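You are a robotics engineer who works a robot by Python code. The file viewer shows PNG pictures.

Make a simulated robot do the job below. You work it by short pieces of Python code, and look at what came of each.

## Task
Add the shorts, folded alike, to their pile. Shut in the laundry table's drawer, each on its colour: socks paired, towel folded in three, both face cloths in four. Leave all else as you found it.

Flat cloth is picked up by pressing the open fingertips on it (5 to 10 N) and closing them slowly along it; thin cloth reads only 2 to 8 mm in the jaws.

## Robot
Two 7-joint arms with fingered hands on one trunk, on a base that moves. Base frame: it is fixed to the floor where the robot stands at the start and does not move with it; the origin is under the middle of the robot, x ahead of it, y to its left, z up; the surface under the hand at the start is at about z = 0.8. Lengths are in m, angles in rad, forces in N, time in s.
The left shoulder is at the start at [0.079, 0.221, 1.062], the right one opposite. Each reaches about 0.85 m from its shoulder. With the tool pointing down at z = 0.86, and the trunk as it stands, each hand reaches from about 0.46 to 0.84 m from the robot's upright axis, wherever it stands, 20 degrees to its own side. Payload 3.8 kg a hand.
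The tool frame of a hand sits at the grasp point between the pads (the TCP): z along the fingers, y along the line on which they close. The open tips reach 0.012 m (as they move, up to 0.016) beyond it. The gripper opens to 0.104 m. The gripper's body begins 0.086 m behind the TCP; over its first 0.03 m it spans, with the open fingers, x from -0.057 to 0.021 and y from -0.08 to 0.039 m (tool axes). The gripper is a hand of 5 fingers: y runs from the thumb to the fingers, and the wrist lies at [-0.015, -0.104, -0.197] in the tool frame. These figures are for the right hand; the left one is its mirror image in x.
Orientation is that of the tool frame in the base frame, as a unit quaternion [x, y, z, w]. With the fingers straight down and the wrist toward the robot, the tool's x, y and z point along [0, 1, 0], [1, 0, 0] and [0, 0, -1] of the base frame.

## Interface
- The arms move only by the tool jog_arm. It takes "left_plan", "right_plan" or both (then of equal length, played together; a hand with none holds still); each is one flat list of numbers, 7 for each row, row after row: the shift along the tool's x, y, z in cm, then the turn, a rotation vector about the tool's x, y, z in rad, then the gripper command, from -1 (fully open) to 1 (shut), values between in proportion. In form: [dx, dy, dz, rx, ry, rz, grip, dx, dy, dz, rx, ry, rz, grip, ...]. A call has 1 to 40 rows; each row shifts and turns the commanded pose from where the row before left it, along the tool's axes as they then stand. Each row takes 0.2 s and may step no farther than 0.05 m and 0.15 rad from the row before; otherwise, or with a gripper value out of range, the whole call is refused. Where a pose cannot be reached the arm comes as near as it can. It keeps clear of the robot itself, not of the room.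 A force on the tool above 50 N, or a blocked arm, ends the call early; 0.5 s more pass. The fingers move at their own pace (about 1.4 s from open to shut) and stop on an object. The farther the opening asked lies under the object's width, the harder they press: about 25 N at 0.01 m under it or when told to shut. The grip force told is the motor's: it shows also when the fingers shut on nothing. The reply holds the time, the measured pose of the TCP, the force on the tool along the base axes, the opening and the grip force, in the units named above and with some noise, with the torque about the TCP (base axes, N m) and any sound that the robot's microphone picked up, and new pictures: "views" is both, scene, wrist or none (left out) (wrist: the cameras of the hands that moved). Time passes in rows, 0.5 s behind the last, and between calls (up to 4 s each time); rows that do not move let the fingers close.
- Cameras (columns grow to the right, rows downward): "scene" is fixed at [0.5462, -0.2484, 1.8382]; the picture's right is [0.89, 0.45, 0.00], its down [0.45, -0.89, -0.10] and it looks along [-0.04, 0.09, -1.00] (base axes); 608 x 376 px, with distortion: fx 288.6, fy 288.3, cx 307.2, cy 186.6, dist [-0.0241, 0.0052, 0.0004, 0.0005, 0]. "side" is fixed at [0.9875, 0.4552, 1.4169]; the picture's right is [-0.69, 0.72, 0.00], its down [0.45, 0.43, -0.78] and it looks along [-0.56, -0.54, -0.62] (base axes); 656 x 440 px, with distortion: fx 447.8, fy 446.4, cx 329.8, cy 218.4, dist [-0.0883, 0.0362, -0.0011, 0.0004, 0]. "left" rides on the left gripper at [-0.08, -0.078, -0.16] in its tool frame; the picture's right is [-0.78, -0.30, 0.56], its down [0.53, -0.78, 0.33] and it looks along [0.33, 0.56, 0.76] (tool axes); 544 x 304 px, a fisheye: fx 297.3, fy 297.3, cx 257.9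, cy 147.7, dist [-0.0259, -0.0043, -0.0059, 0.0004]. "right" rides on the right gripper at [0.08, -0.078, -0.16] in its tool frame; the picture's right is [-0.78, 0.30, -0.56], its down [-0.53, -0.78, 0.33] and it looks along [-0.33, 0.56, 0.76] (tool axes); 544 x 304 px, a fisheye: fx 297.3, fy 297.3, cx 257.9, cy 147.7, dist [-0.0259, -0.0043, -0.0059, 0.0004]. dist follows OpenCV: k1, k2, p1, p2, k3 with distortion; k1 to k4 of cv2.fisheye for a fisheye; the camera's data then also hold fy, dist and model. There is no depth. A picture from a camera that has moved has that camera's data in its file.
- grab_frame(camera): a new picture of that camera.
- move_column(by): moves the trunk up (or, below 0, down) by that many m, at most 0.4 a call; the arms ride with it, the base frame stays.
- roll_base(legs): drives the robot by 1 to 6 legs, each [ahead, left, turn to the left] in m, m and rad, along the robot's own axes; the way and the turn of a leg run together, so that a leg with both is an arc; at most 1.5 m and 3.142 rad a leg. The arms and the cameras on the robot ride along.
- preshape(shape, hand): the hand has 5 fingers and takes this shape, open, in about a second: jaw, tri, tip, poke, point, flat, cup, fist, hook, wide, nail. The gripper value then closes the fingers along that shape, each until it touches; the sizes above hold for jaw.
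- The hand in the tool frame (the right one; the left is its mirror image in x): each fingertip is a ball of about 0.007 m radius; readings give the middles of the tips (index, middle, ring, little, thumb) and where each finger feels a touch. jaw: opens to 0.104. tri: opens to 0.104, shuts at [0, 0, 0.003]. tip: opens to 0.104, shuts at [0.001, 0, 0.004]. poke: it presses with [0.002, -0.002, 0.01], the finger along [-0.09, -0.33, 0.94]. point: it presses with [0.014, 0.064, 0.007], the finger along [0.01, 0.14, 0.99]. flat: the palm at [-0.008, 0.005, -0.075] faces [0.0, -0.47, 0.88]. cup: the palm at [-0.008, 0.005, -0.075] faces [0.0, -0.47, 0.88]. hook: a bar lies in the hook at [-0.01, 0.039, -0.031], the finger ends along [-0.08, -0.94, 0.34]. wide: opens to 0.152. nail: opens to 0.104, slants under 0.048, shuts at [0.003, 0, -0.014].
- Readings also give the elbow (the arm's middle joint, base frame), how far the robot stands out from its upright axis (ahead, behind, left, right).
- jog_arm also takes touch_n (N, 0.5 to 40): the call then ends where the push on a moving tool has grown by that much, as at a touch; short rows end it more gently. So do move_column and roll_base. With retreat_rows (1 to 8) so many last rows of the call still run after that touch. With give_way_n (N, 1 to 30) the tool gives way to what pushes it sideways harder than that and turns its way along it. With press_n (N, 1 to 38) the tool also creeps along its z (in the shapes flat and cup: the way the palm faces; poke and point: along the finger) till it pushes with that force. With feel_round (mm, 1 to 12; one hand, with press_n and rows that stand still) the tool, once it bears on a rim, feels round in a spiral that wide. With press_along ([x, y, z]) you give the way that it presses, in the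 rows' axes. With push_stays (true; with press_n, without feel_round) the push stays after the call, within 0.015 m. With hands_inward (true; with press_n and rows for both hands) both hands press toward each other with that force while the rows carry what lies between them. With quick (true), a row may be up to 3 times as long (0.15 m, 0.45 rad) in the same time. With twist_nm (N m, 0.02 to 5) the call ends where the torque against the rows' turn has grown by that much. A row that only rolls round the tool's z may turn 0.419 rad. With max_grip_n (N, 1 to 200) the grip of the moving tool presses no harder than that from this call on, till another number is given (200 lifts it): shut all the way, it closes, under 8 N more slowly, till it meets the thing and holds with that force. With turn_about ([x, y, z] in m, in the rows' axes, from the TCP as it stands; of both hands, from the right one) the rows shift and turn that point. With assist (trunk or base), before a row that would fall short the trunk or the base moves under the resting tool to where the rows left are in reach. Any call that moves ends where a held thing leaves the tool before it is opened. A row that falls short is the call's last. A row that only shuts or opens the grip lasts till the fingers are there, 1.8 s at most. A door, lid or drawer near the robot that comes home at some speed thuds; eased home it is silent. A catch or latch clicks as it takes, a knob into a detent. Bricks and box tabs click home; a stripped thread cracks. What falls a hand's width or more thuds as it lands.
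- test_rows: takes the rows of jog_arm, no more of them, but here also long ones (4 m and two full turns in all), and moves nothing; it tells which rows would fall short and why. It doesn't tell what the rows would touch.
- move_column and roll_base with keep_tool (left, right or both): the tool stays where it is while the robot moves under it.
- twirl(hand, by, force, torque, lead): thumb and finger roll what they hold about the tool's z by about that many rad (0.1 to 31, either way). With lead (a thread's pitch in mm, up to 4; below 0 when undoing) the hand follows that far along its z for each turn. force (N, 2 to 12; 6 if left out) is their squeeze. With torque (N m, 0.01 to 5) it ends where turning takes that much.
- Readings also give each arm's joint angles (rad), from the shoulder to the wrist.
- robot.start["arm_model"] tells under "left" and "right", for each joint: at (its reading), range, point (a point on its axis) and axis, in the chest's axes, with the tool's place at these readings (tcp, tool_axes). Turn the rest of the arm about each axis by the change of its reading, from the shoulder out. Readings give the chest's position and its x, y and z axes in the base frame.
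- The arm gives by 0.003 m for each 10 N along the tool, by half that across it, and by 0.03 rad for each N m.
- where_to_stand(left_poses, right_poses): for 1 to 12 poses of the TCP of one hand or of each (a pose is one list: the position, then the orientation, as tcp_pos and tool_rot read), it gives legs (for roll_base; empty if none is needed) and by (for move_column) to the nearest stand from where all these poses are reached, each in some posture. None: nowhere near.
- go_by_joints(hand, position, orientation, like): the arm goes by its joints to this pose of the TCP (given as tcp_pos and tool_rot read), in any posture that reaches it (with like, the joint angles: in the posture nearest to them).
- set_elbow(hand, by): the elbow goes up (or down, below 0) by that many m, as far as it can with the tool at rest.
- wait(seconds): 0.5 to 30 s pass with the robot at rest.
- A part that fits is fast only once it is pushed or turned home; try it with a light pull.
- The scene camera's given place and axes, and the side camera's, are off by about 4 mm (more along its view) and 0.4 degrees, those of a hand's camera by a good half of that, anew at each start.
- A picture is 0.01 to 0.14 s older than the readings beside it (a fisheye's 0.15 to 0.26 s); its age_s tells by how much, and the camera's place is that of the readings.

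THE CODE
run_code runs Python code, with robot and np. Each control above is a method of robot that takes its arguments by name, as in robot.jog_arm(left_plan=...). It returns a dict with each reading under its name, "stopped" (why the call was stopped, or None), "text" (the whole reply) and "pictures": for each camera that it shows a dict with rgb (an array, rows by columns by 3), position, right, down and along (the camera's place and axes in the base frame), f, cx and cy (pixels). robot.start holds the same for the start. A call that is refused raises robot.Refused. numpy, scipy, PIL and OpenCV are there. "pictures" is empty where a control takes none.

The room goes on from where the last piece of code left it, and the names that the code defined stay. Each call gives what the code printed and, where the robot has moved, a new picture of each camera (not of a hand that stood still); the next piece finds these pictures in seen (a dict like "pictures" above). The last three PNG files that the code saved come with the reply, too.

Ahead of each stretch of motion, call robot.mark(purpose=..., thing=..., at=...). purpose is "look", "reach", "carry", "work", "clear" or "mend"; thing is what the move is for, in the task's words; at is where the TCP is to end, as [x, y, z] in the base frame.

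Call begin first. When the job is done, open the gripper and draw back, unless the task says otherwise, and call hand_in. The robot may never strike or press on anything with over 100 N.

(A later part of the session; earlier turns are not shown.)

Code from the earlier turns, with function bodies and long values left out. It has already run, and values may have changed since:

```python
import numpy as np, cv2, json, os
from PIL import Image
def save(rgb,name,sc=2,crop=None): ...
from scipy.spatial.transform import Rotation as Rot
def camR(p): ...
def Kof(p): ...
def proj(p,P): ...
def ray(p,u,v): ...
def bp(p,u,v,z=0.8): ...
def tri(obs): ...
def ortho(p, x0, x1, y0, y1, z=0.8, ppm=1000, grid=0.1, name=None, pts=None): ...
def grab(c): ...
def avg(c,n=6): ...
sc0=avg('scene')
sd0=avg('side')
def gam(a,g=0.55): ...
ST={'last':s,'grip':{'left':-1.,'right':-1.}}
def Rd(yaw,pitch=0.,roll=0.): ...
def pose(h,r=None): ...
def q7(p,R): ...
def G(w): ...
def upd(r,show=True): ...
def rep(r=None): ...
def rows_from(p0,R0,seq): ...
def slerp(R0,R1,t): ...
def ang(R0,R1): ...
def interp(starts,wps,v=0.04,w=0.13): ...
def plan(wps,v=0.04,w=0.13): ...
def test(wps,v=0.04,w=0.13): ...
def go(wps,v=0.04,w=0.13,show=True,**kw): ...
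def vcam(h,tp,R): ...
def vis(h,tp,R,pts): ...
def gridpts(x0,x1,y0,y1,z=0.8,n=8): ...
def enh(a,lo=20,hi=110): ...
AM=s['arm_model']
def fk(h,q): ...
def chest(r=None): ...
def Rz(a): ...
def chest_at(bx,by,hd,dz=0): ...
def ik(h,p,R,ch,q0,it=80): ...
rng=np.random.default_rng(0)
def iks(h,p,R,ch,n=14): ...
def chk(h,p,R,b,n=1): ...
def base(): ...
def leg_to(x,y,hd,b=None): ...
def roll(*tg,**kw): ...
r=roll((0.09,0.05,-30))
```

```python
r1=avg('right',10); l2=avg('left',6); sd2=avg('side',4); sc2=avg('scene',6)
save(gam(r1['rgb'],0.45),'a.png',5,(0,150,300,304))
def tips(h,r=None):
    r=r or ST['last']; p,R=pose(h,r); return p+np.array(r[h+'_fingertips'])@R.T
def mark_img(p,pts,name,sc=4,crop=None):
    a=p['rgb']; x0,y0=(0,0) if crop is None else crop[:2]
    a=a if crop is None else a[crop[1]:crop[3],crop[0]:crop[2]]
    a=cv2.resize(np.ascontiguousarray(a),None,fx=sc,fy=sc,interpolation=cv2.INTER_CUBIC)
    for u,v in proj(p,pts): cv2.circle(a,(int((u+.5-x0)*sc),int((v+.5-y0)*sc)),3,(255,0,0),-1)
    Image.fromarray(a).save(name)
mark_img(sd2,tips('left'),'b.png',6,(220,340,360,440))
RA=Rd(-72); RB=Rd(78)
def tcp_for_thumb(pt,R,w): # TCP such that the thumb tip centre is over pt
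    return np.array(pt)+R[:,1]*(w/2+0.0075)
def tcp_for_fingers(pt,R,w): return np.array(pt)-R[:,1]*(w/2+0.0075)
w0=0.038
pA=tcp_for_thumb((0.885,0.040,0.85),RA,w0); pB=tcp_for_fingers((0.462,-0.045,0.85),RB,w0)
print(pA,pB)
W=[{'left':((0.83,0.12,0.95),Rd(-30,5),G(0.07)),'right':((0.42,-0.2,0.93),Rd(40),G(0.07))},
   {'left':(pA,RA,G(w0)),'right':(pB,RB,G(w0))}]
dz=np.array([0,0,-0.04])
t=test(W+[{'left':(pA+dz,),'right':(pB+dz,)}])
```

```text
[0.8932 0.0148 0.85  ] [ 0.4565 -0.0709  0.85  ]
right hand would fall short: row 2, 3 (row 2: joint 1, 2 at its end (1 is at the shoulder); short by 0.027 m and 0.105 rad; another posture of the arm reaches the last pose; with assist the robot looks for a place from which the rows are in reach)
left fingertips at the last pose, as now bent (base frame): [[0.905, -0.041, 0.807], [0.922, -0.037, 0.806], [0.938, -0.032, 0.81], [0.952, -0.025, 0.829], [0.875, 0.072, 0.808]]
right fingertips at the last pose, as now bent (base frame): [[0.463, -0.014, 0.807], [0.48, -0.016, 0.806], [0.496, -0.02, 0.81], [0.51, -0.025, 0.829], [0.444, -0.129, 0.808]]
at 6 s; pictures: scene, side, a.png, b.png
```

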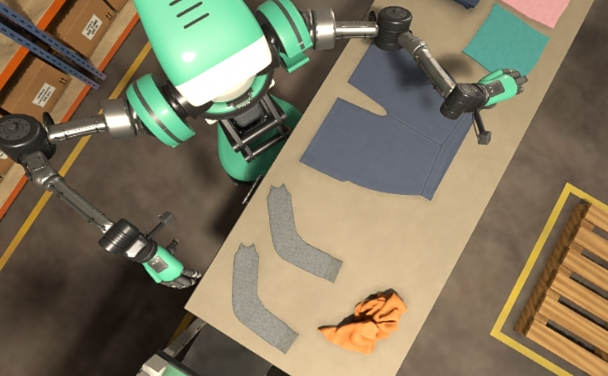

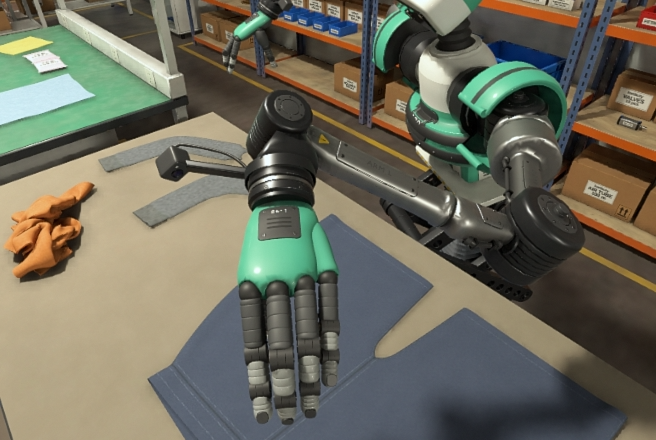

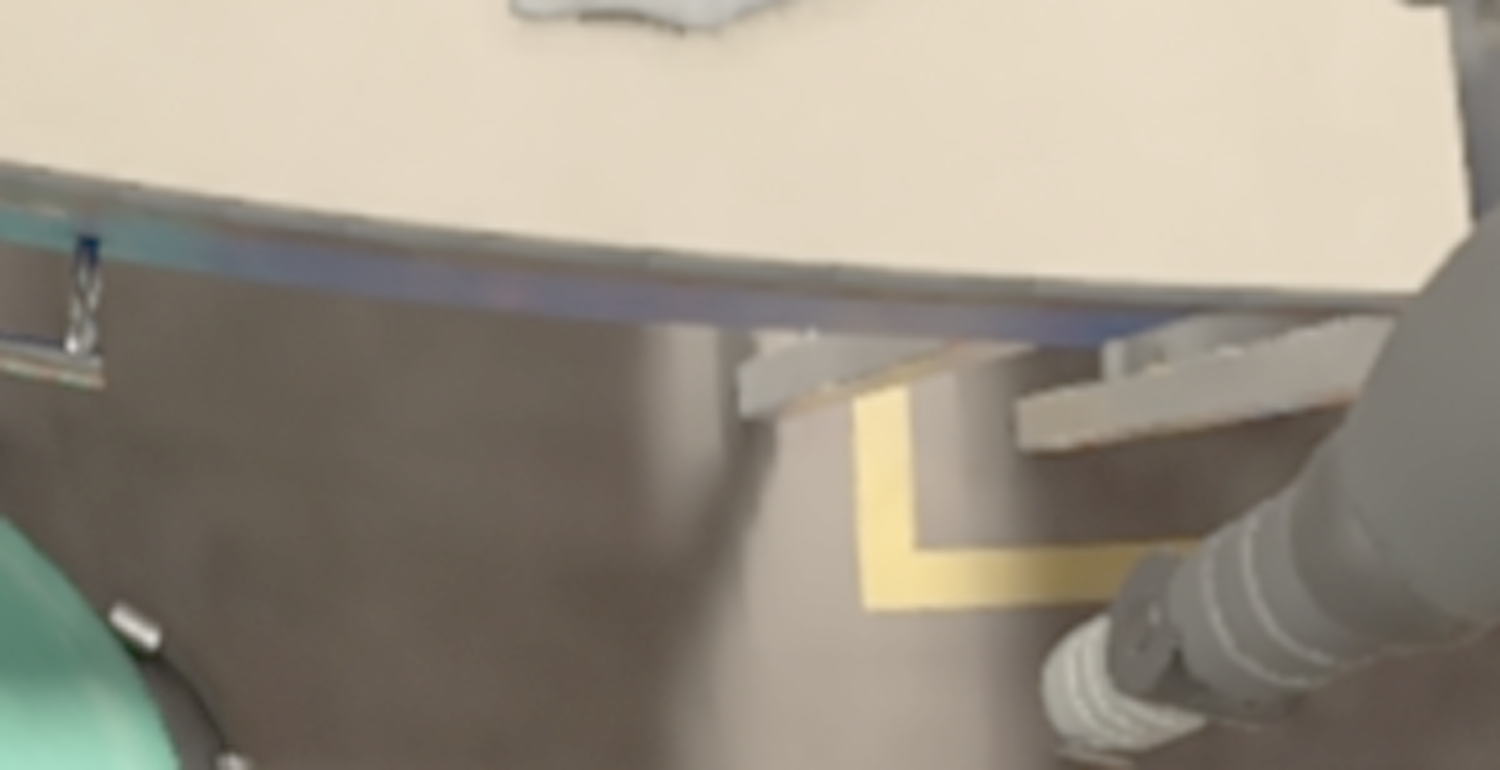

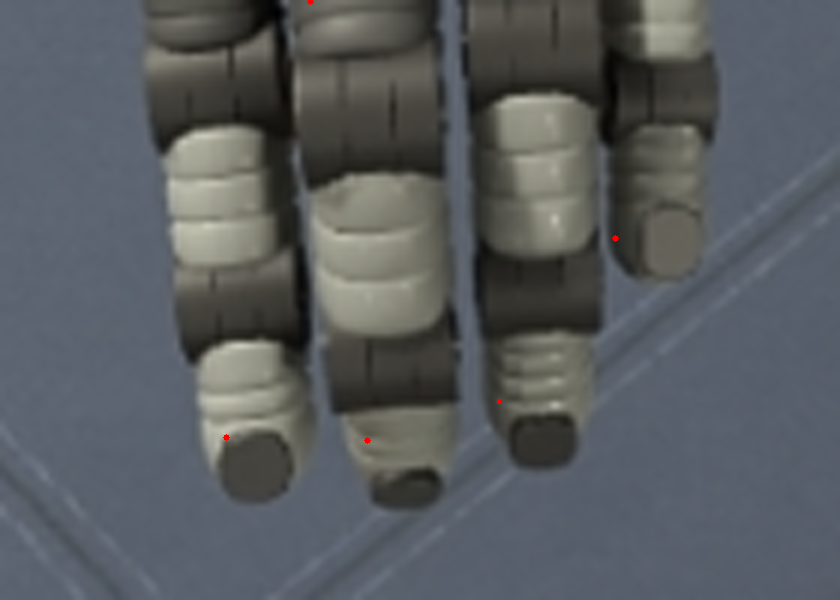

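```python
def margin(h,q):
    rg=np.array(AM[h]['range']); return np.min(np.minimum(q-rg[:,0],rg[:,1]-q))
def sols(h,p,R,ch,n=30):
    o=[x for x in iks(h,p,R,ch,n) if x[0]<1e-3]
    o.sort(key=lambda x:x[2][2])
    for e,q,el,k in o: print('  ',q.round(2),'elbow',el.round(2),'margin %.2f'%margin(h,q))
print('start');sols('right',pB+dz,RB,chest())
print('top');sols('right',(0.47,0.03,1.06),RB,chest())
print('end');sols('right',(0.5,0.52,0.83),RB,chest_at(0.125,0.5,-30))
```

```text
start
   [ 0.72 -0.02 -0.63  1.92  0.94 -1.88 -0.77] elbow [ 0.19 -0.24  0.81] margin 0.13
   [ 0.78  0.07 -0.7   1.92 -2.11  1.8   2.43] elbow [ 0.19 -0.27  0.82] margin 0.21
   [ 0.86  0.15 -0.77  1.92  1.12 -1.71 -0.66] elbow [ 0.2  -0.3   0.83] margin 0.29
   [ 0.95  0.23 -0.86  1.92  1.21 -1.61 -0.62] elbow [ 0.2  -0.33  0.85] margin 0.40
   [ 1.05  0.31 -0.96  1.92  1.3  -1.51 -0.58] elbow [ 0.2  -0.35  0.88] margin 0.50
   [ 1.13  0.36 -1.04  1.92  1.37 -1.43 -0.57] elbow [ 0.21 -0.37  0.89] margin 0.58
   [ 1.14  0.36 -1.05  1.92  1.37 -1.42 -0.56] elbow [ 0.21 -0.37  0.9 ] margin 0.59
   [ 2.04  0.42 -1.96  1.92 -1.04  0.68  2.44] elbow [ 0.24 -0.4   1.11] margin 0.56
   [ 2.44  0.17 -2.35  1.92 -0.15  0.44  1.79] elbow [ 0.25 -0.33  1.22] margin 0.22
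   [ 2.51  0.1  -2.41  1.92  0.11  0.44  1.59] elbow [ 0.25 -0.31  1.23] margin 0.15
   [ 2.57  0.03 -2.47  1.92 -2.79 -0.46 -1.74] elbow [ 0.25 -0.29  1.24] margin 0.07
   [ 2.6  -0.02 -2.51  1.92 -2.64 -0.48 -1.86] elbow [ 0.25 -0.28  1.25] margin 0.05
   [ 2.61 -0.02 -2.51  1.92 -2.64 -0.48 -1.86] elbow [ 0.25 -0.28  1.25] margin 0.05
   [ 2.62 -0.04 -2.53  1.92 -2.59 -0.49 -1.9 ] elbow [ 0.25 -0.27  1.25] margin 0.04
   [ 2.62 -0.04 -2.53  1.92 -2.59 -0.49 -1.9 ] elbow [ 0.25 -0.27  1.25] margin 0.04
top
   [ 1.58 -0.21 -0.75  1.62  1.45 -1.8  -0.2 ] elbow [ 0.33 -0.26  1.02] margin 0.19
   [ 1.74 -0.06 -0.92  1.62 -1.47  1.59  2.94] elbow [ 0.32 -0.3   1.06] margin 0.06
   [ 1.85  0.01 -1.03  1.62 -1.35  1.48  2.92] elbow [ 0.31 -0.31  1.09] margin 0.08
   [ 1.87  0.03 -1.05  1.62  1.82 -1.46 -0.22] elbow [ 0.31 -0.32  1.09] margin 0.43
   [ 2.09  0.12 -1.27  1.62 -1.09  1.26  2.84] elbow [ 0.29 -0.33  1.15] margin 0.16
   [ 2.18  0.14 -1.36  1.62  2.16 -1.19 -0.34] elbow [ 0.28 -0.33  1.17] margin 0.54
   [ 2.31  0.16 -1.49  1.62  2.32 -1.1  -0.42] elbow [ 0.26 -0.33  1.2 ] margin 0.54
   [ 2.32  0.16 -1.5   1.62 -0.81  1.09  2.71] elbow [ 0.26 -0.33  1.2 ] margin 0.29
   [ 2.39  0.17 -1.57  1.62 -0.72  1.05  2.66] elbow [ 0.25 -0.33  1.22] margin 0.34
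   [ 2.65  0.13 -1.83  1.62  2.81 -0.93 -0.72] elbow [ 0.22 -0.3   1.27] margin 0.05
end
   [ 0.65 -0.36 -0.82  1.79  0.63 -1.86 -0.67] elbow [0.25 0.31 0.83] margin 0.04
   [ 0.65 -0.36 -0.82  1.79  0.63 -1.86 -0.67] elbow [0.25 0.31 0.83] margin 0.04
   [ 1.01 -0.1  -1.05  1.79 -2.11  1.57  2.74] elbow [0.29 0.21 0.86] margin 0.27
   [ 1.14 -0.03 -1.14  1.79  1.15 -1.46 -0.35] elbow [0.31 0.18 0.89] margin 0.37
   [ 1.17 -0.02 -1.16  1.79  1.17 -1.43 -0.33] elbow [0.31 0.18 0.89] margin 0.38
   [ 1.77  0.09 -1.63  1.79 -1.49  0.89  2.9 ] elbow [0.34 0.12 1.05] margin 0.10
   [ 1.88  0.08 -1.71  1.79  1.75 -0.79 -0.26] elbow [0.34 0.13 1.07] margin 0.48
   [ 1.89  0.08 -1.73  1.79  1.77 -0.77 -0.26] elbow [0.34 0.13 1.08] margin 0.48
   [ 2.1   0.03 -1.89  1.79  2.02 -0.6  -0.36] elbow [0.34 0.14 1.13] margin 0.43
   [ 2.42 -0.12 -2.13  1.79  2.78 -0.37 -0.88] elbow [0.33 0.2  1.21] margin 0.08
   [ 2.67 -0.3  -2.29  1.79 -2.58 -0.4  -1.59] elbow [0.31 0.26 1.25] margin 0.10
at 6 s; pictures: none, as the robot has not moved
```

```python
def gbj(h,p,R,like=None):
    kw={} if like is None else {'like':[float(x) for x in like]}
    r=robot.go_by_joints(hand=h,position=[float(x) for x in p],orientation=[float(x) for x in Rot.from_matrix(R).as_quat()],**kw)
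    upd(r); print(h,ST['last'][h+'_joint angles']); return r
robot.mark(purpose='reach',thing='shorts, hem corner',at=list(pB+dz))
q,e,pts=ik('right',(0.45,-0.09,0.91),RB,chest(),[1.65,0.47,-1.55,1.92,1.75,-0.95,-0.55]);print(q,e,pts[3])
r=gbj('right',(0.45,-0.09,0.91),RB,q)
W=[{'left':((0.87,0.10,0.95),Rd(-30,5),G(0.07)),'right':(None,None,G(0.07))},
   {'left':(pA+[0,0,-0.01],RA,G(w0)),'right':(pB+[0,0,-0.01],RB,G(w0))}]
t=test(W+[{'left':(pA+dz,),'right':(pB+dz,)}])
if 'every row' in t['text']:
    robot.mark(purpose='reach',thing='shorts, waist corner and hem corner',at=list(pA+dz))
    r=go(W)
    print(ST['last']['left_joint angles'],ST['last']['right_joint angles'])
    print(tips('left'),tips('right'),ST['last']['left_fingertips'])
```

```text
[ 1.7992  0.5449 -1.421   1.9535  1.9188 -1.1354 -0.5248] 5.555895002173001e-06 [ 0.2144 -0.4278  1.0617]
t 8.8 stopped: None base [0.0886, 0.0436, -0.528] chest [0.1256, 0.0249, 1.0715]
  left [0.8679 0.2672 1.0797] yaw 50.0 z [ 0.3   0.36 -0.88] F [-0.1, 0.8, 1.2] w 0.1037 gf 0.1 elb [0.5254, 0.3428, 1.0588]
  right [ 0.4501 -0.0904  0.9093] yaw 78.2 z [ 0. -0. -1.] F [-0.1, 0.0, -0.4] w 0.1036 gf 0.0 elb [0.214, -0.427, 1.0457]
right [1.745, 0.536, -1.368, 1.957, 1.878, -1.176, -0.51]
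every row is in reach
left fingertips at the last pose, as now bent (base frame): [[0.904, -0.042, 0.807], [0.921, -0.038, 0.806], [0.937, -0.033, 0.81], [0.95, -0.026, 0.829], [0.874, 0.071, 0.808]]
right fingertips at the last pose, as now bent (base frame): [[0.463, -0.013, 0.808], [0.479, -0.015, 0.807], [0.496, -0.019, 0.811], [0.51, -0.024, 0.83], [0.444, -0.128, 0.809]]
t 12.9 stopped: None base [0.0886, 0.0435, -0.528] chest [0.1257, 0.0242, 1.0712]
  left [0.8901 0.0153 0.8379] yaw -72.2 z [-0.  0. -1.] F [-0.6, -0.7, -0.3] w 0.0391 gf 0.0 elb [0.5595, 0.2163, 1.0105]
  right [ 0.4563 -0.0707  0.8402] yaw 78.2 z [ 0. -0. -1.] F [-0.5, 0.0, 0.3] w 0.0374 gf 0.0 elb [0.2268, -0.417, 1.0191]
   | left joints allow a turn about the tool's z of: [0.0, -2.269]
   | right joints allow a turn about the tool's z of: [3.142, -2.618]
[1.541, 0.658, -0.862, 0.618, 1.515, -1.283, -0.934] [1.649, 0.487, -1.475, 1.936, 1.744, -1.061, -0.518]
[[ 0.8932 -0.0113  0.8334]
 [ 0.9073 -0.0066  0.8345]
 [ 0.924  -0.0009  0.8382]
 [ 0.9399  0.0013  0.8501]
 [ 0.8822  0.0405  0.8353]] [[ 0.4554 -0.0465  0.8379]
 [ 0.4718 -0.0463  0.836 ]
 [ 0.4888 -0.05    0.8408]
 [ 0.5044 -0.0524  0.8526]
 [ 0.4519 -0.0931  0.8381]] [[-0.0052, 0.0263, 0.0044], [0.0097, 0.0261, 0.0033], [0.0273, 0.0258, -0.0004], [0.0431, 0.0286, -0.0123], [0.0002, -0.0264, 0.0027]]
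at 13 s; pictures: scene, right, left, side
```

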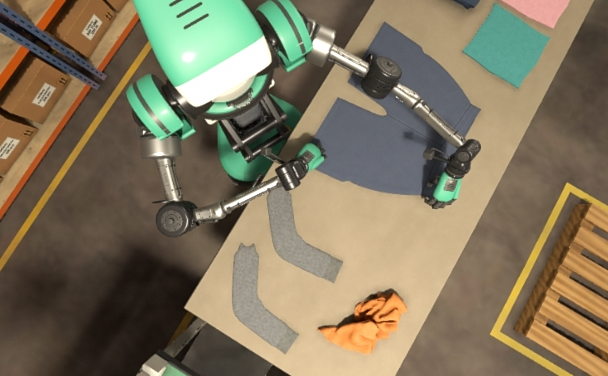

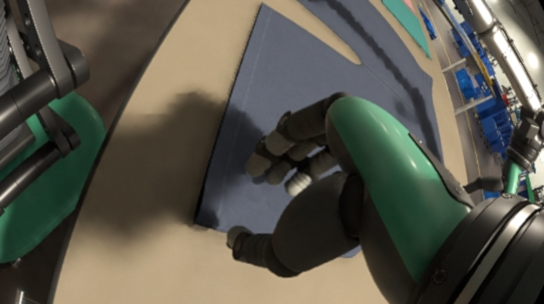

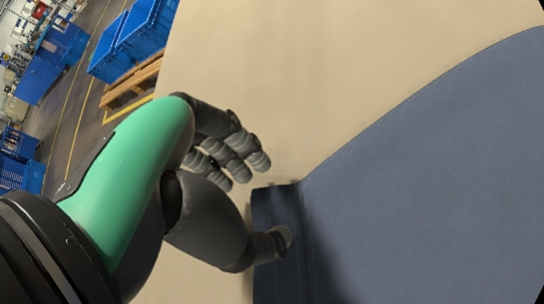

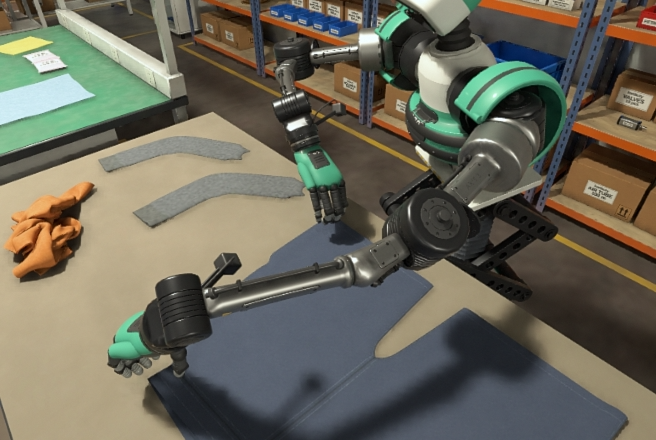

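```python
def handview(h,z=0.804,half=0.1,ppm=3500,n=4,c=None):
    p=avg(h,n); tp,_=pose(h); c=tp if c is None else c
    return ortho(p,c[0]-half,c[0]+half,c[1]-half,c[1]+half,z=z,ppm=ppm,grid=0.02,pts=tips(h)),p
a,l3=handview('left'); b,r3=handview('right')
Image.fromarray(gam(np.hstack([a,b]),0.7)).save('a.png')
```

```text
at 13 s; pictures: a.png
```

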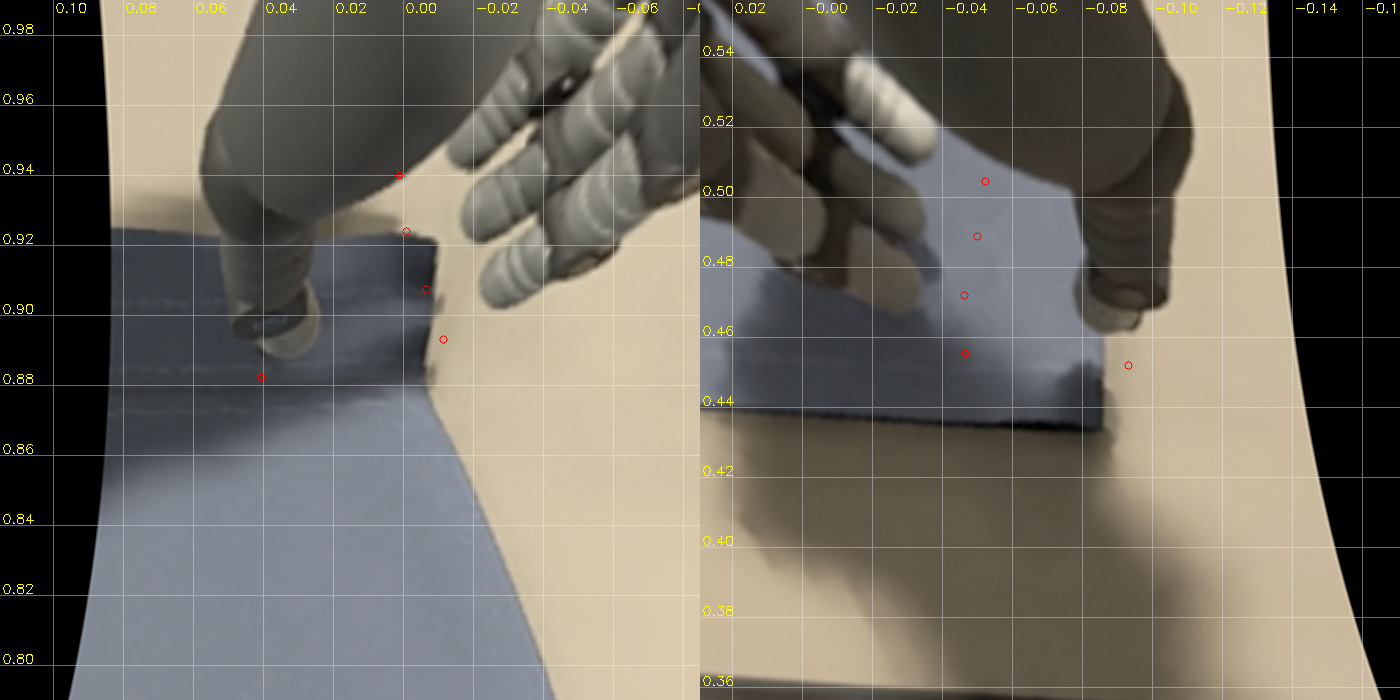

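```python
robot.mark(purpose='reach',thing='shorts, waist corner and hem corner',at=[0.893,0.011,0.815])
pl,Rl=pose('left');pr,Rr=pose('right')
r=go([{'left':((pl[0]+0.001,pl[1]-0.004,0.826),RA),'right':((pr[0],pr[1],0.828),RB),'n':2},{'left':(None,),'right':(None,),'n':8}],press_n=7)
print(r['text'])
```

```text
t 15.2 stopped: None base [0.0886, 0.0436, -0.528] chest [0.124, 0.0254, 1.0723]
  left [0.8916 0.0107 0.8144] yaw -72.2 z [ 0.    0.01 -1.  ] F [-0.7, 0.2, 7.0] w 0.0375 gf 0.0 elb [0.5564, 0.2056, 1.007]
  right [ 0.4564 -0.0693  0.812 ] yaw 77.6 z [ 0.  0. -1.] F [0.5, -0.3, 6.3] w 0.0388 gf 0.1 elb [0.2262, -0.413, 1.0048]
   | left joints allow a turn about the tool's z of: [0.0, -2.269]
   | right joints allow a turn about the tool's z of: [2.967, -2.793]
time_s: 15.2
left_tcp_pos: [0.8916, 0.0107, 0.8144]
left_tool_rot: [0.988, 0.155, 0.001, -0.003]
left_contact_force: [-0.7, 0.2, 7.0]
left_mean force: [0.04, 0.47, 4.45]
left_torque: [0.22, 0.04, 0.0]
left_grip_width: 0.0375
left_finger_force: 0.0
left_shape: jaw
left_fingertips: [[-0.0052, 0.0263, 0.0044], [0.0097, 0.0261, 0.0033], [0.0273, 0.0258, -0.0004], [0.0431, 0.0286, -0.0123], [-0.0002, -0.0271, 0.0036]]
left_joint angles: [1.517, 0.621, -0.857, 0.56, 1.506, -1.243, -0.972]
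left_elbow: [0.5564, 0.2056, 1.007]
right_tcp_pos: [0.4564, -0.0693, 0.812]
right_tool_rot: [0.108, 0.994, 0.002, 0.0]
right_contact_force: [0.5, -0.3, 6.3]
right_mean force: [0.23, -0.04, 3.39]
right_torque: [0.16, -0.04, -0.02]
right_grip_width: 0.0388
right_finger_force: 0.1
right_shape: jaw
right_fingertips: [[0.0063, 0.025, 0.0047], [-0.0109, 0.0261, 0.0034], [-0.0276, 0.0269, -0.0005], [-0.0433, 0.0278, -0.0123], [-0.0012, -0.0269, 0.0026]]
right_joint angles: [1.597, 0.485, -1.506, 1.918, 1.696, -1.025, -0.541]
right_elbow: [0.2262, -0.413, 1.0048]
left joints allow a turn about the tool's z of: [0.0, -2.269]
right joints allow a turn about the tool's z of: [2.967, -2.793]
trunk travel left (down, up): [-0.15, 0.307]
robot x, y, heading: [0.0886, 0.0436, -0.528]
stands out: [0.78, 0.365, 0.509, 0.388]
chest position: [0.124, 0.0254, 1.0723]
chest axes: [[0.8399, -0.4858, -0.2419], [0.5008, 0.8656, 0.0005], [0.2091, -0.1216, 0.9703]]
at 15 s; pictures: scene, right, left, side
```

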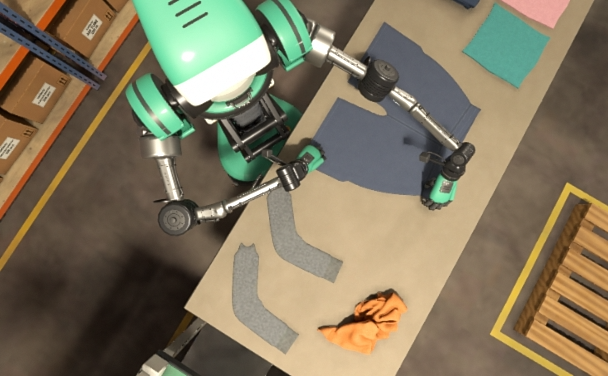

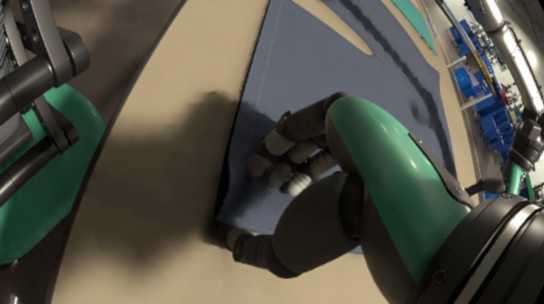

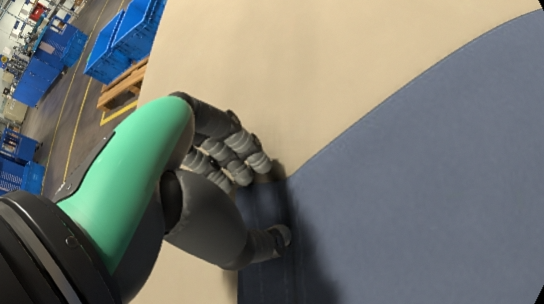

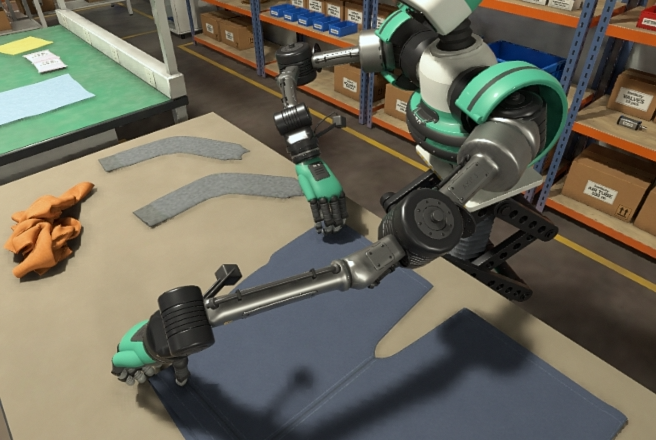

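```python
pl,Rl=pose('left');pr,Rr=pose('right')
RA2=Rd(-72,-2.5);RB2=Rd(78,3.5)
r=go([{'left':(pl+[0,0,-0.001],RA2),'right':(pr+[0,0,-0.0015],RB2),'n':2},{'left':(None,),'right':(None,),'n':2},
      {'left':(pl+[0,0,-0.001]-RA[:,1]*0.014,None,1),'right':(pr+[0,0,-0.0015]+RB[:,1]*0.014,None,1),'n':8},{'left':(None,),'right':(None,),'n':2}],press_n=7)
L=ST['last'];print(L['left_torque'],L['right_torque'],L['left_fingertips'],L['right_fingertips'])
def wz(name='a.png',n=3):
    a=avg('left',n)['rgb'][100:304,150:400];b=avg('right',n)['rgb'][100:304,115:365]
    save(gam(np.hstack([a,b]),0.65),name,3)
wz()
```

```text
t 18.5 stopped: None base [0.0886, 0.0436, -0.528] chest [0.1239, 0.0251, 1.0723]
  left [0.8877 0.0227 0.813 ] yaw -71.6 z [-0.01  0.03 -1.  ] F [0.0, -1.0, 7.5] w 0.0054 gf 25.1 elb [0.5591, 0.2206, 1.0011]
  right [ 0.4599 -0.0571  0.8121] yaw 77.9 z [ 0.01  0.06 -1.  ] F [0.8, -1.1, 9.5] w 0.0078 gf 24.6 elb [0.2258, -0.4122, 0.9947]
   | left joints allow a turn about the tool's z of: [0.0, -2.269]
   | right joints allow a turn about the tool's z of: [3.142, -2.793]
[-0.04, -0.01, 0.01] [0.05, 0.04, 0.01] [[-0.0083, 0.0093, 0.0041], [0.0109, 0.0097, 0.0025], [0.0264, 0.0058, 0.0002], [0.043, 0.0075, -0.0125], [-0.0006, 0.0025, -0.0015]] [[0.0056, 0.0117, 0.0043], [-0.011, 0.0086, 0.0021], [-0.0269, 0.0051, 0.0009], [-0.0434, 0.0081, -0.0122], [0.0009, -0.0014, -0.0012]]
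at 19 s; pictures: scene, right, left, side, a.png
```

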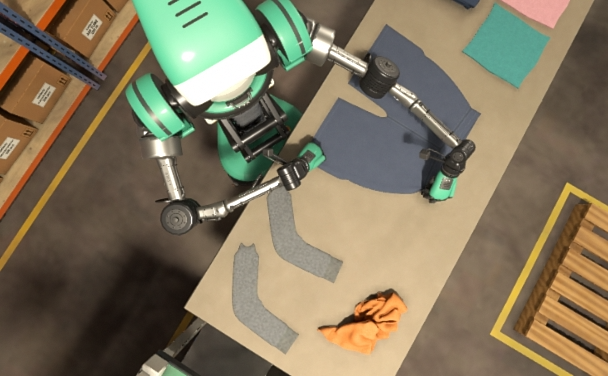

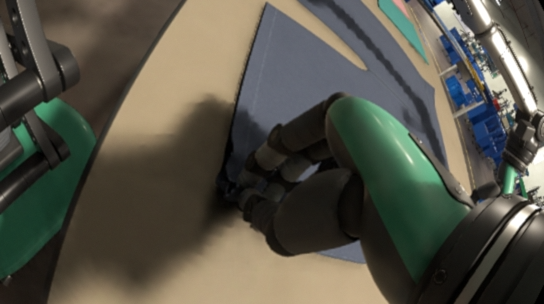

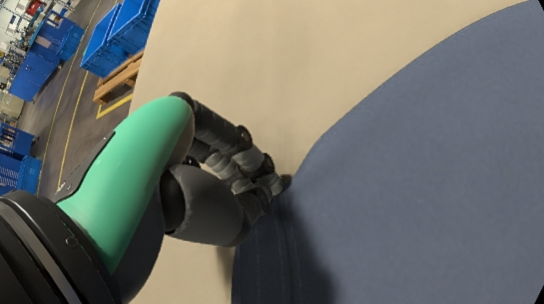

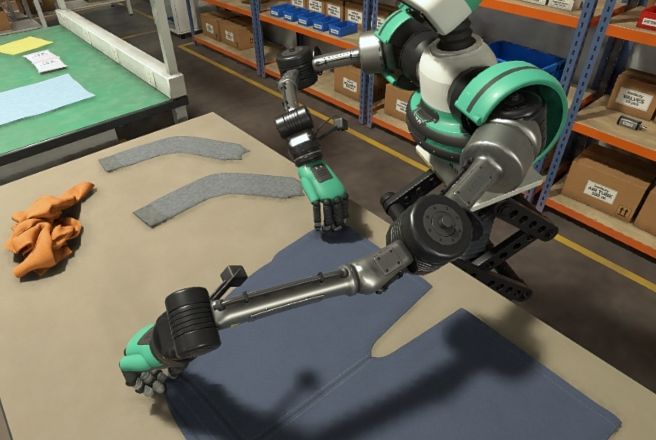

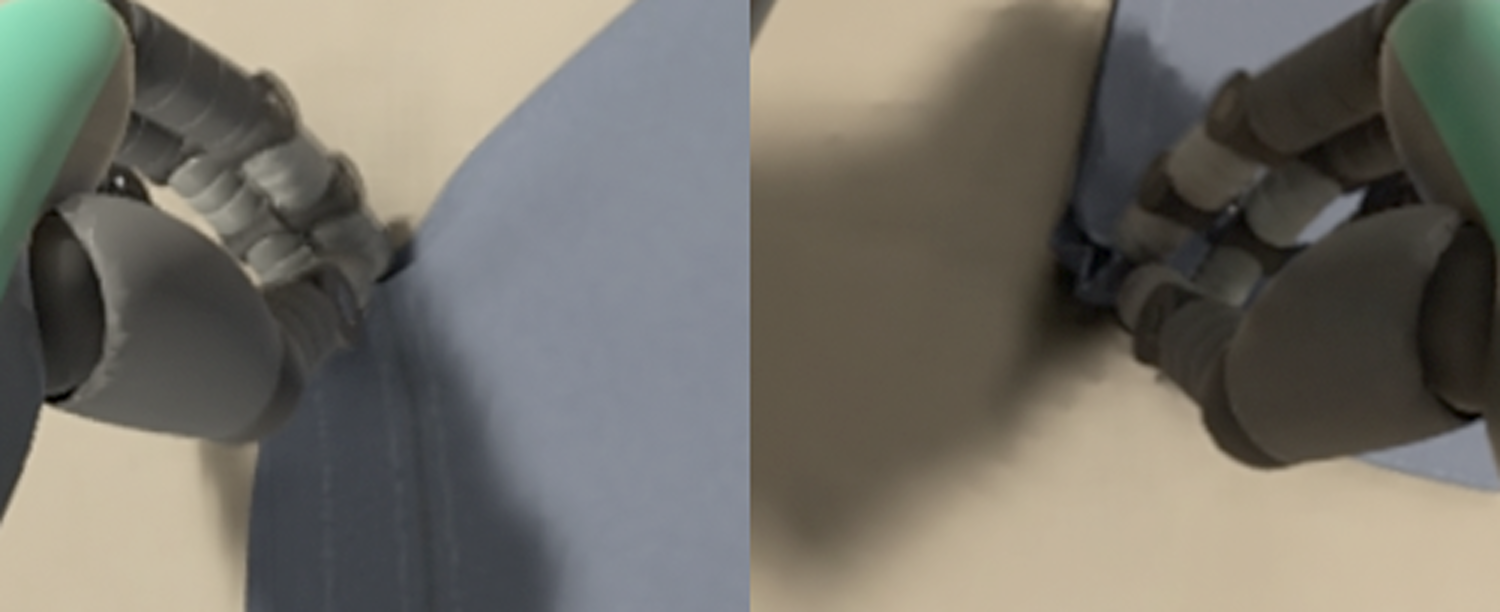

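```python
sc=avg('scene',6)
ortho(sc,0.35,1.0,-0.15,0.62,z=0.805,ppm=1500,grid=0.05,name='a.png',pts=[pose('left')[0],pose('right')[0]])
```

```text
at 19 s; pictures: a.png
```

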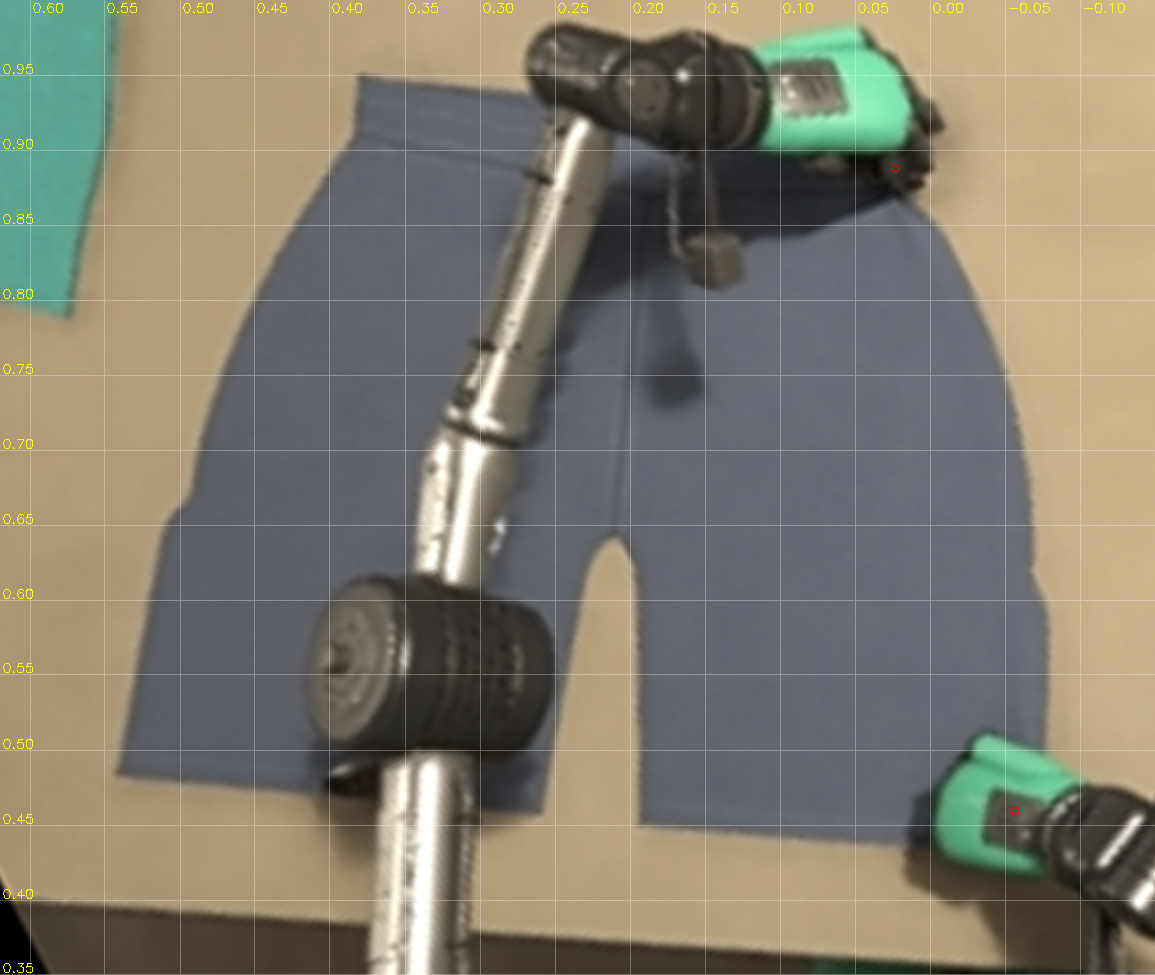

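```python
u_=np.array([0.9955,-0.095,0]);n_=np.array([0.095,0.9955,0]);O_=np.array([0.643,0.211,0.0]);Z=np.array([0,0,1.])
def LP(a,b,z): return O_+u_*a+n_*b+Z*z
pl,Rl=pose('left');pr,Rr=pose('right')
aA,bA=(pl-O_)@u_,(pl-O_)@n_; aB,bB=(pr-O_)@u_,(pr-O_)@n_
print(aA,bA,aB,bB)
A1=LP(aA-0.003,-0.108,0.905);B1=LP(aB+0.003,-0.175,0.995)
A2=LP(aA-0.003,0.108,0.905);B2=LP(aB+0.003,0.175,0.995)
def rigid(a1,b1,a2,b2,b):
    th=np.arctan2(*(a2-b2)[1::-1])-np.arctan2(*(a1-b1)[1::-1])
    R2=Rz(np.degrees(th))[:2,:2]
    p=R2@(b[:2]-(a1+b1)[:2]/2)+(a2+b2)[:2]/2
    return p[0],p[1],np.degrees(b[2]+th)
b2=rigid(A1,B1,A2,B2,base());print(b2)
ch=chest_at(*b2)
for h,p,R in(('left',LP(aA,-bA,0.83),Rd(-95,-10)),('left',LP(aA,-bA+0.05,0.83),Rd(-95,0)),('right',LP(aB,-bB,0.83),Rd(80,-10)),('right',LP(aB,-bB+0.05,0.83),Rd(80,0))):
    q,e,pts=ik(h,p,R,ch,ST['last'][h+'_joint angles']);print(h,p,q.round(2),round(e,4),pts[3],pts[5])
W=[{'left':(LP(aA,bA+0.006,0.835),RA),'right':(LP(aB,bB+0.01,0.85),RB)},
   {'left':(LP(aA-0.002,-0.137,0.875),),'right':(LP(aB+0.002,-0.232,0.93),)},
   {'left':(A1,),'right':(B1,)}]
t=test(W)
if 'every row' in t['text']:
    robot.mark(purpose='work',thing='shorts, right half over the left',at=list(LP(aA,-bA,0.83)))
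    r=go(W,v=0.025)
    wz()
```

```text
0.26148735 -0.16420615 -0.15680655000000004 -0.28428805
(np.float64(0.13917395522454834), np.float64(0.5142286334993198), np.float64(-48.7125509692759))
left [0.9189 0.3496 0.83  ] [ 1.54  0.81 -0.88  0.61  1.48 -1.47 -1.1 ] 0.0002 [0.6474 0.567  1.0207] [0.9396 0.4167 1.0424]
left [0.9237 0.3994 0.83  ] [ 1.36  1.   -0.73  0.76  1.68 -1.43 -1.19] 0.0001 [0.6448 0.6296 1.004 ] [0.9476 0.5022 1.0273]
right [0.5139 0.5089 0.83  ] [ 1.71 -0.35 -1.56  1.43  1.69 -1.19 -0.51] 0.0002 [0.2955 0.1948 1.0334] [0.5165 0.4388 1.0424]
right [0.5187 0.5587 0.83  ] [ 1.65 -0.36 -1.57  1.44  1.72 -1.02 -0.53] 0.0052 [0.2956 0.1996 1.019 ] [0.5109 0.4487 1.0264]
every row is in reach
left fingertips at the last pose, as now bent (base frame): [[0.884, 0.071, 0.897], [0.905, 0.074, 0.896], [0.918, 0.084, 0.9], [0.934, 0.087, 0.912], [0.892, 0.077, 0.902]]
right fingertips at the last pose, as now bent (base frame): [[0.471, 0.064, 0.988], [0.485, 0.056, 0.99], [0.501, 0.051, 0.991], [0.517, 0.05, 1.004], [0.471, 0.051, 0.993]]
t 21.6 stopped: None base [0.0886, 0.0436, -0.528] chest [0.1257, 0.0243, 1.0712]
  left [0.8919 0.081  0.9002] yaw -72.2 z [-0.01  0.01 -1.  ] F [0.2, 0.1, 0.2] w 0.0011 gf 25.2 elb [0.5562, 0.2479, 1.035]
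  right [0.4738 0.054  0.9934] yaw 78.1 z [-0. -0. -1.] F [0.5, 0.5, 0.2] w 0.0015 gf 24.6 elb [0.3043, -0.3217, 1.1004]
   | left joints allow a turn about the tool's z of: [0.0, -2.443]
   | right joints allow a turn about the tool's z of: [2.269, -1.222]
at 22 s; pictures: scene, right, left, side, a.png
```

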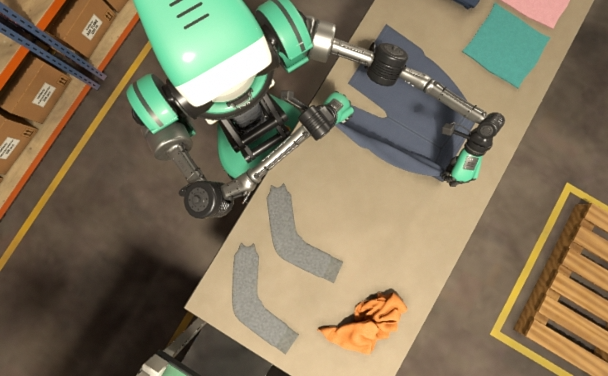

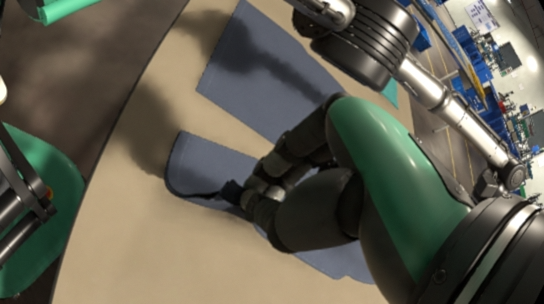

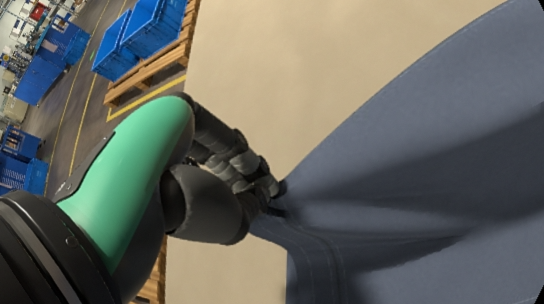

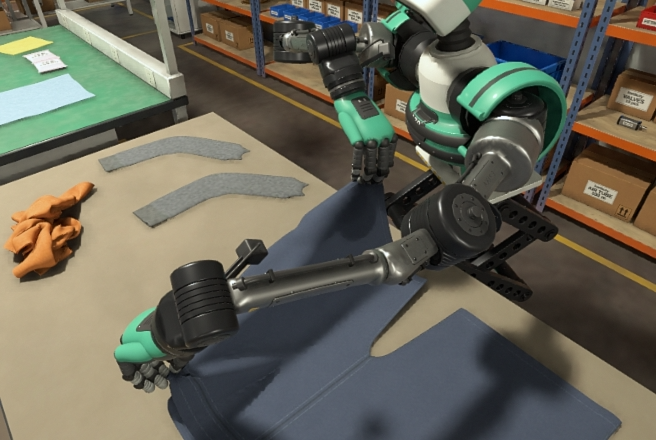

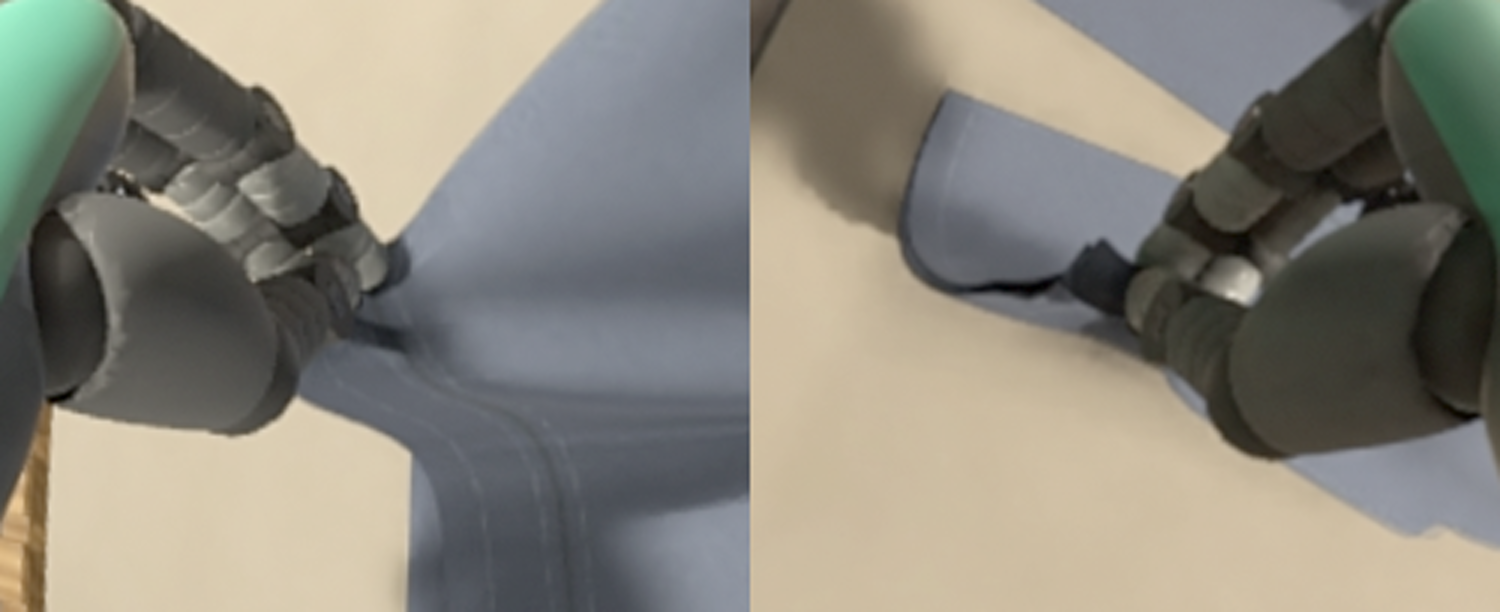

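```python
a1=pose('left')[0];b1=pose('right')[0]
A2=LP(aA-0.006,0.118,0.9);B2=LP(aB+0.000,0.168,0.995)
b2=rigid(a1,b1,A2,B2,base());print(b2)
r=roll(b2)
for h in('left','right'): p=pose(h)[0]-O_; print(h,p@u_,p@n_)
sc=avg('scene',4)
ortho(sc,0.35,1.0,-0.05,0.65,z=0.805,ppm=1500,grid=0.05,name='a.png',pts=[pose('left')[0],pose('right')[0]])
```

```text
(np.float64(0.12803551651708356), np.float64(0.4901051037971402), np.float64(-46.31292398598279))
t 26.4 stopped: None base [0.1253, 0.4901, -0.807] chest [0.1563, 0.4623, 1.0712]
  left [0.9062 0.3056 0.8995] yaw -88.4 z [-0.    0.01 -1.  ] F [-0.4, 0.0, -1.6] w 0.0011 gf 25.0 elb [0.6359, 0.5603, 1.0341]
  right [0.4973 0.3961 0.9935] yaw 62.1 z [-0.  0. -1.] F [0.4, -0.9, -0.5] w 0.0014 gf 25.7 elb [0.2311, 0.08, 1.1002]
left 0.2530286 0.11917829999999999
right -0.16262885000000002 0.17042555000000004
at 27 s; pictures: scene, right, left, side, a.png
```

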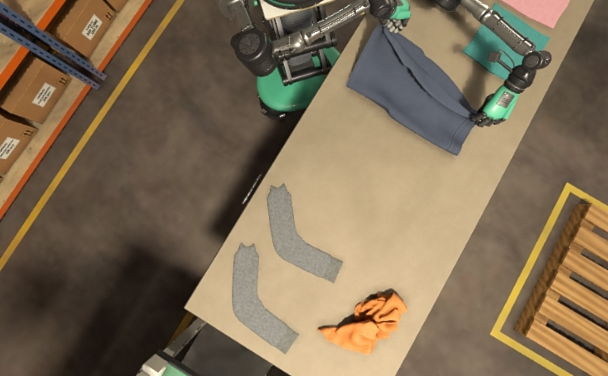

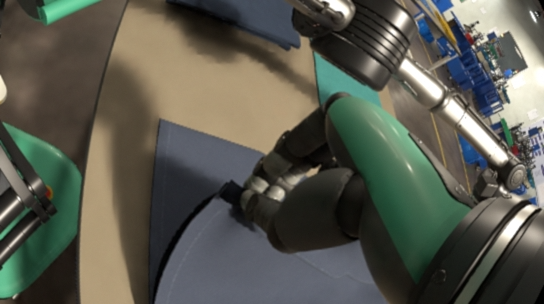

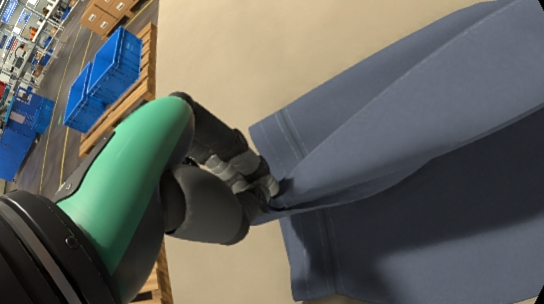

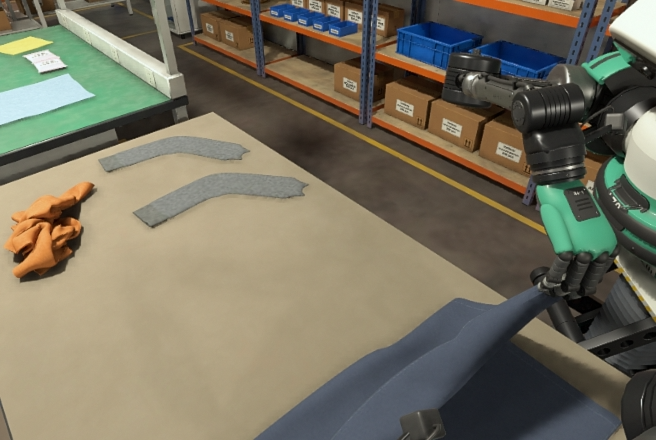

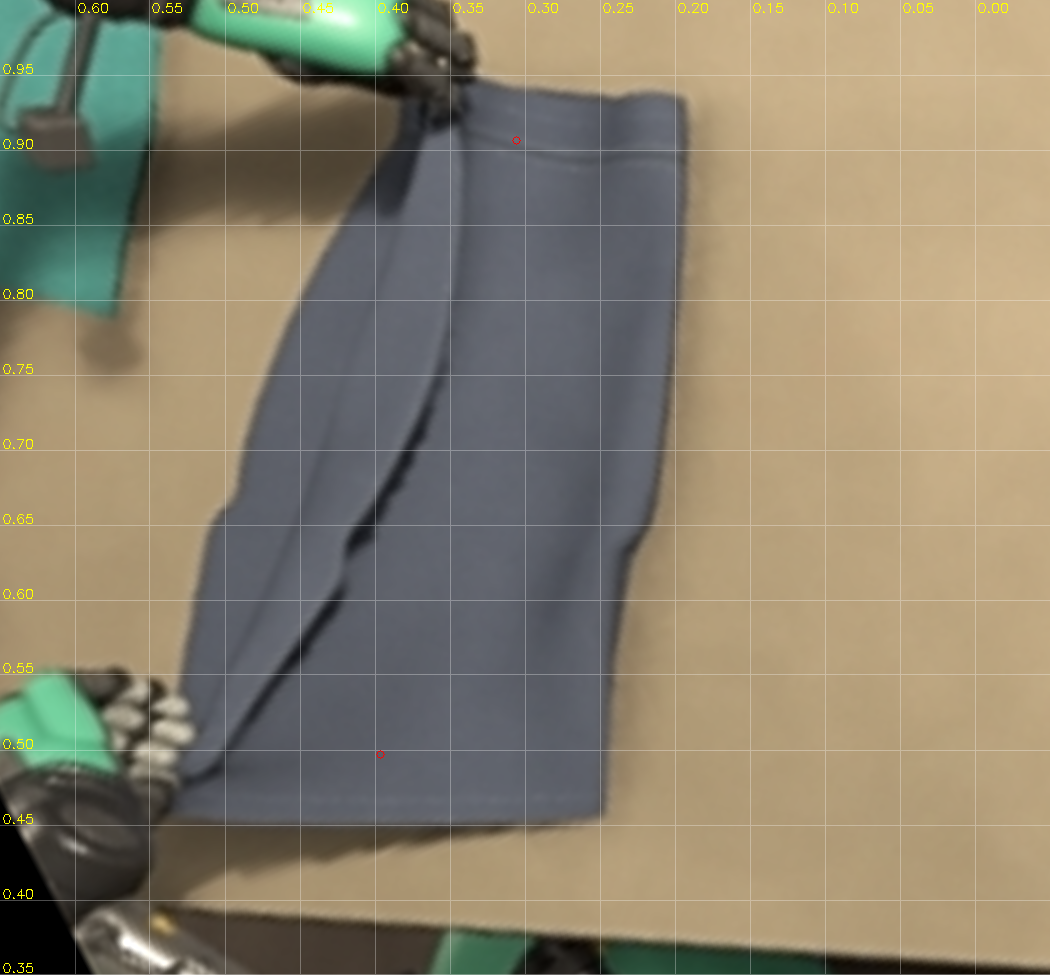

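```python
a,l3=handview('left',z=0.805,half=0.15,ppm=2400,c=(0.88,0.30)); b,r3=handview('right',z=0.805,half=0.15,ppm=2400,c=(0.52,0.47))
Image.fromarray(gam(np.hstack([a,b]),0.7)).save('a.png')
W=[{'left':(LP(aA-0.004,0.142,0.868),Rd(-92,10)),'right':(LP(aB,0.235,0.925),Rd(66,-8))},
   {'left':(LP(aA-0.002,0.160,0.835),Rd(-95,20)),'right':(LP(aB,0.28,0.835),Rd(70,-15))},
   {'left':(LP(aA-0.002,0.2,0.84),Rd(-95,20)),'right':(LP(aB,0.31,0.84),Rd(70,-15))}]
t=test(W)
```

```text
right hand would fall short: row 3 (row 3: joint 2 at its end (1 is at the shoulder); short by 0.027 m and 0.0 rad; no clear posture reaches the last pose from here; it does with the base 0.0 m ahead and 0.1 to the left; it does with the tool turned by [0.227, 0.105, -0.052] rad about the base axes; with assist the robot looks for a place from which the rows are in reach)
left fingertips at the last pose, as now bent (base frame): [[0.914, 0.377, 0.839], [0.931, 0.375, 0.84], [0.947, 0.382, 0.841], [0.962, 0.383, 0.853], [0.921, 0.383, 0.844]]
right fingertips at the last pose, as now bent (base frame): [[0.519, 0.545, 0.831], [0.529, 0.536, 0.835], [0.544, 0.528, 0.839], [0.56, 0.526, 0.85], [0.516, 0.535, 0.839]]
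at 27 s; pictures: scene, side, a.png
```

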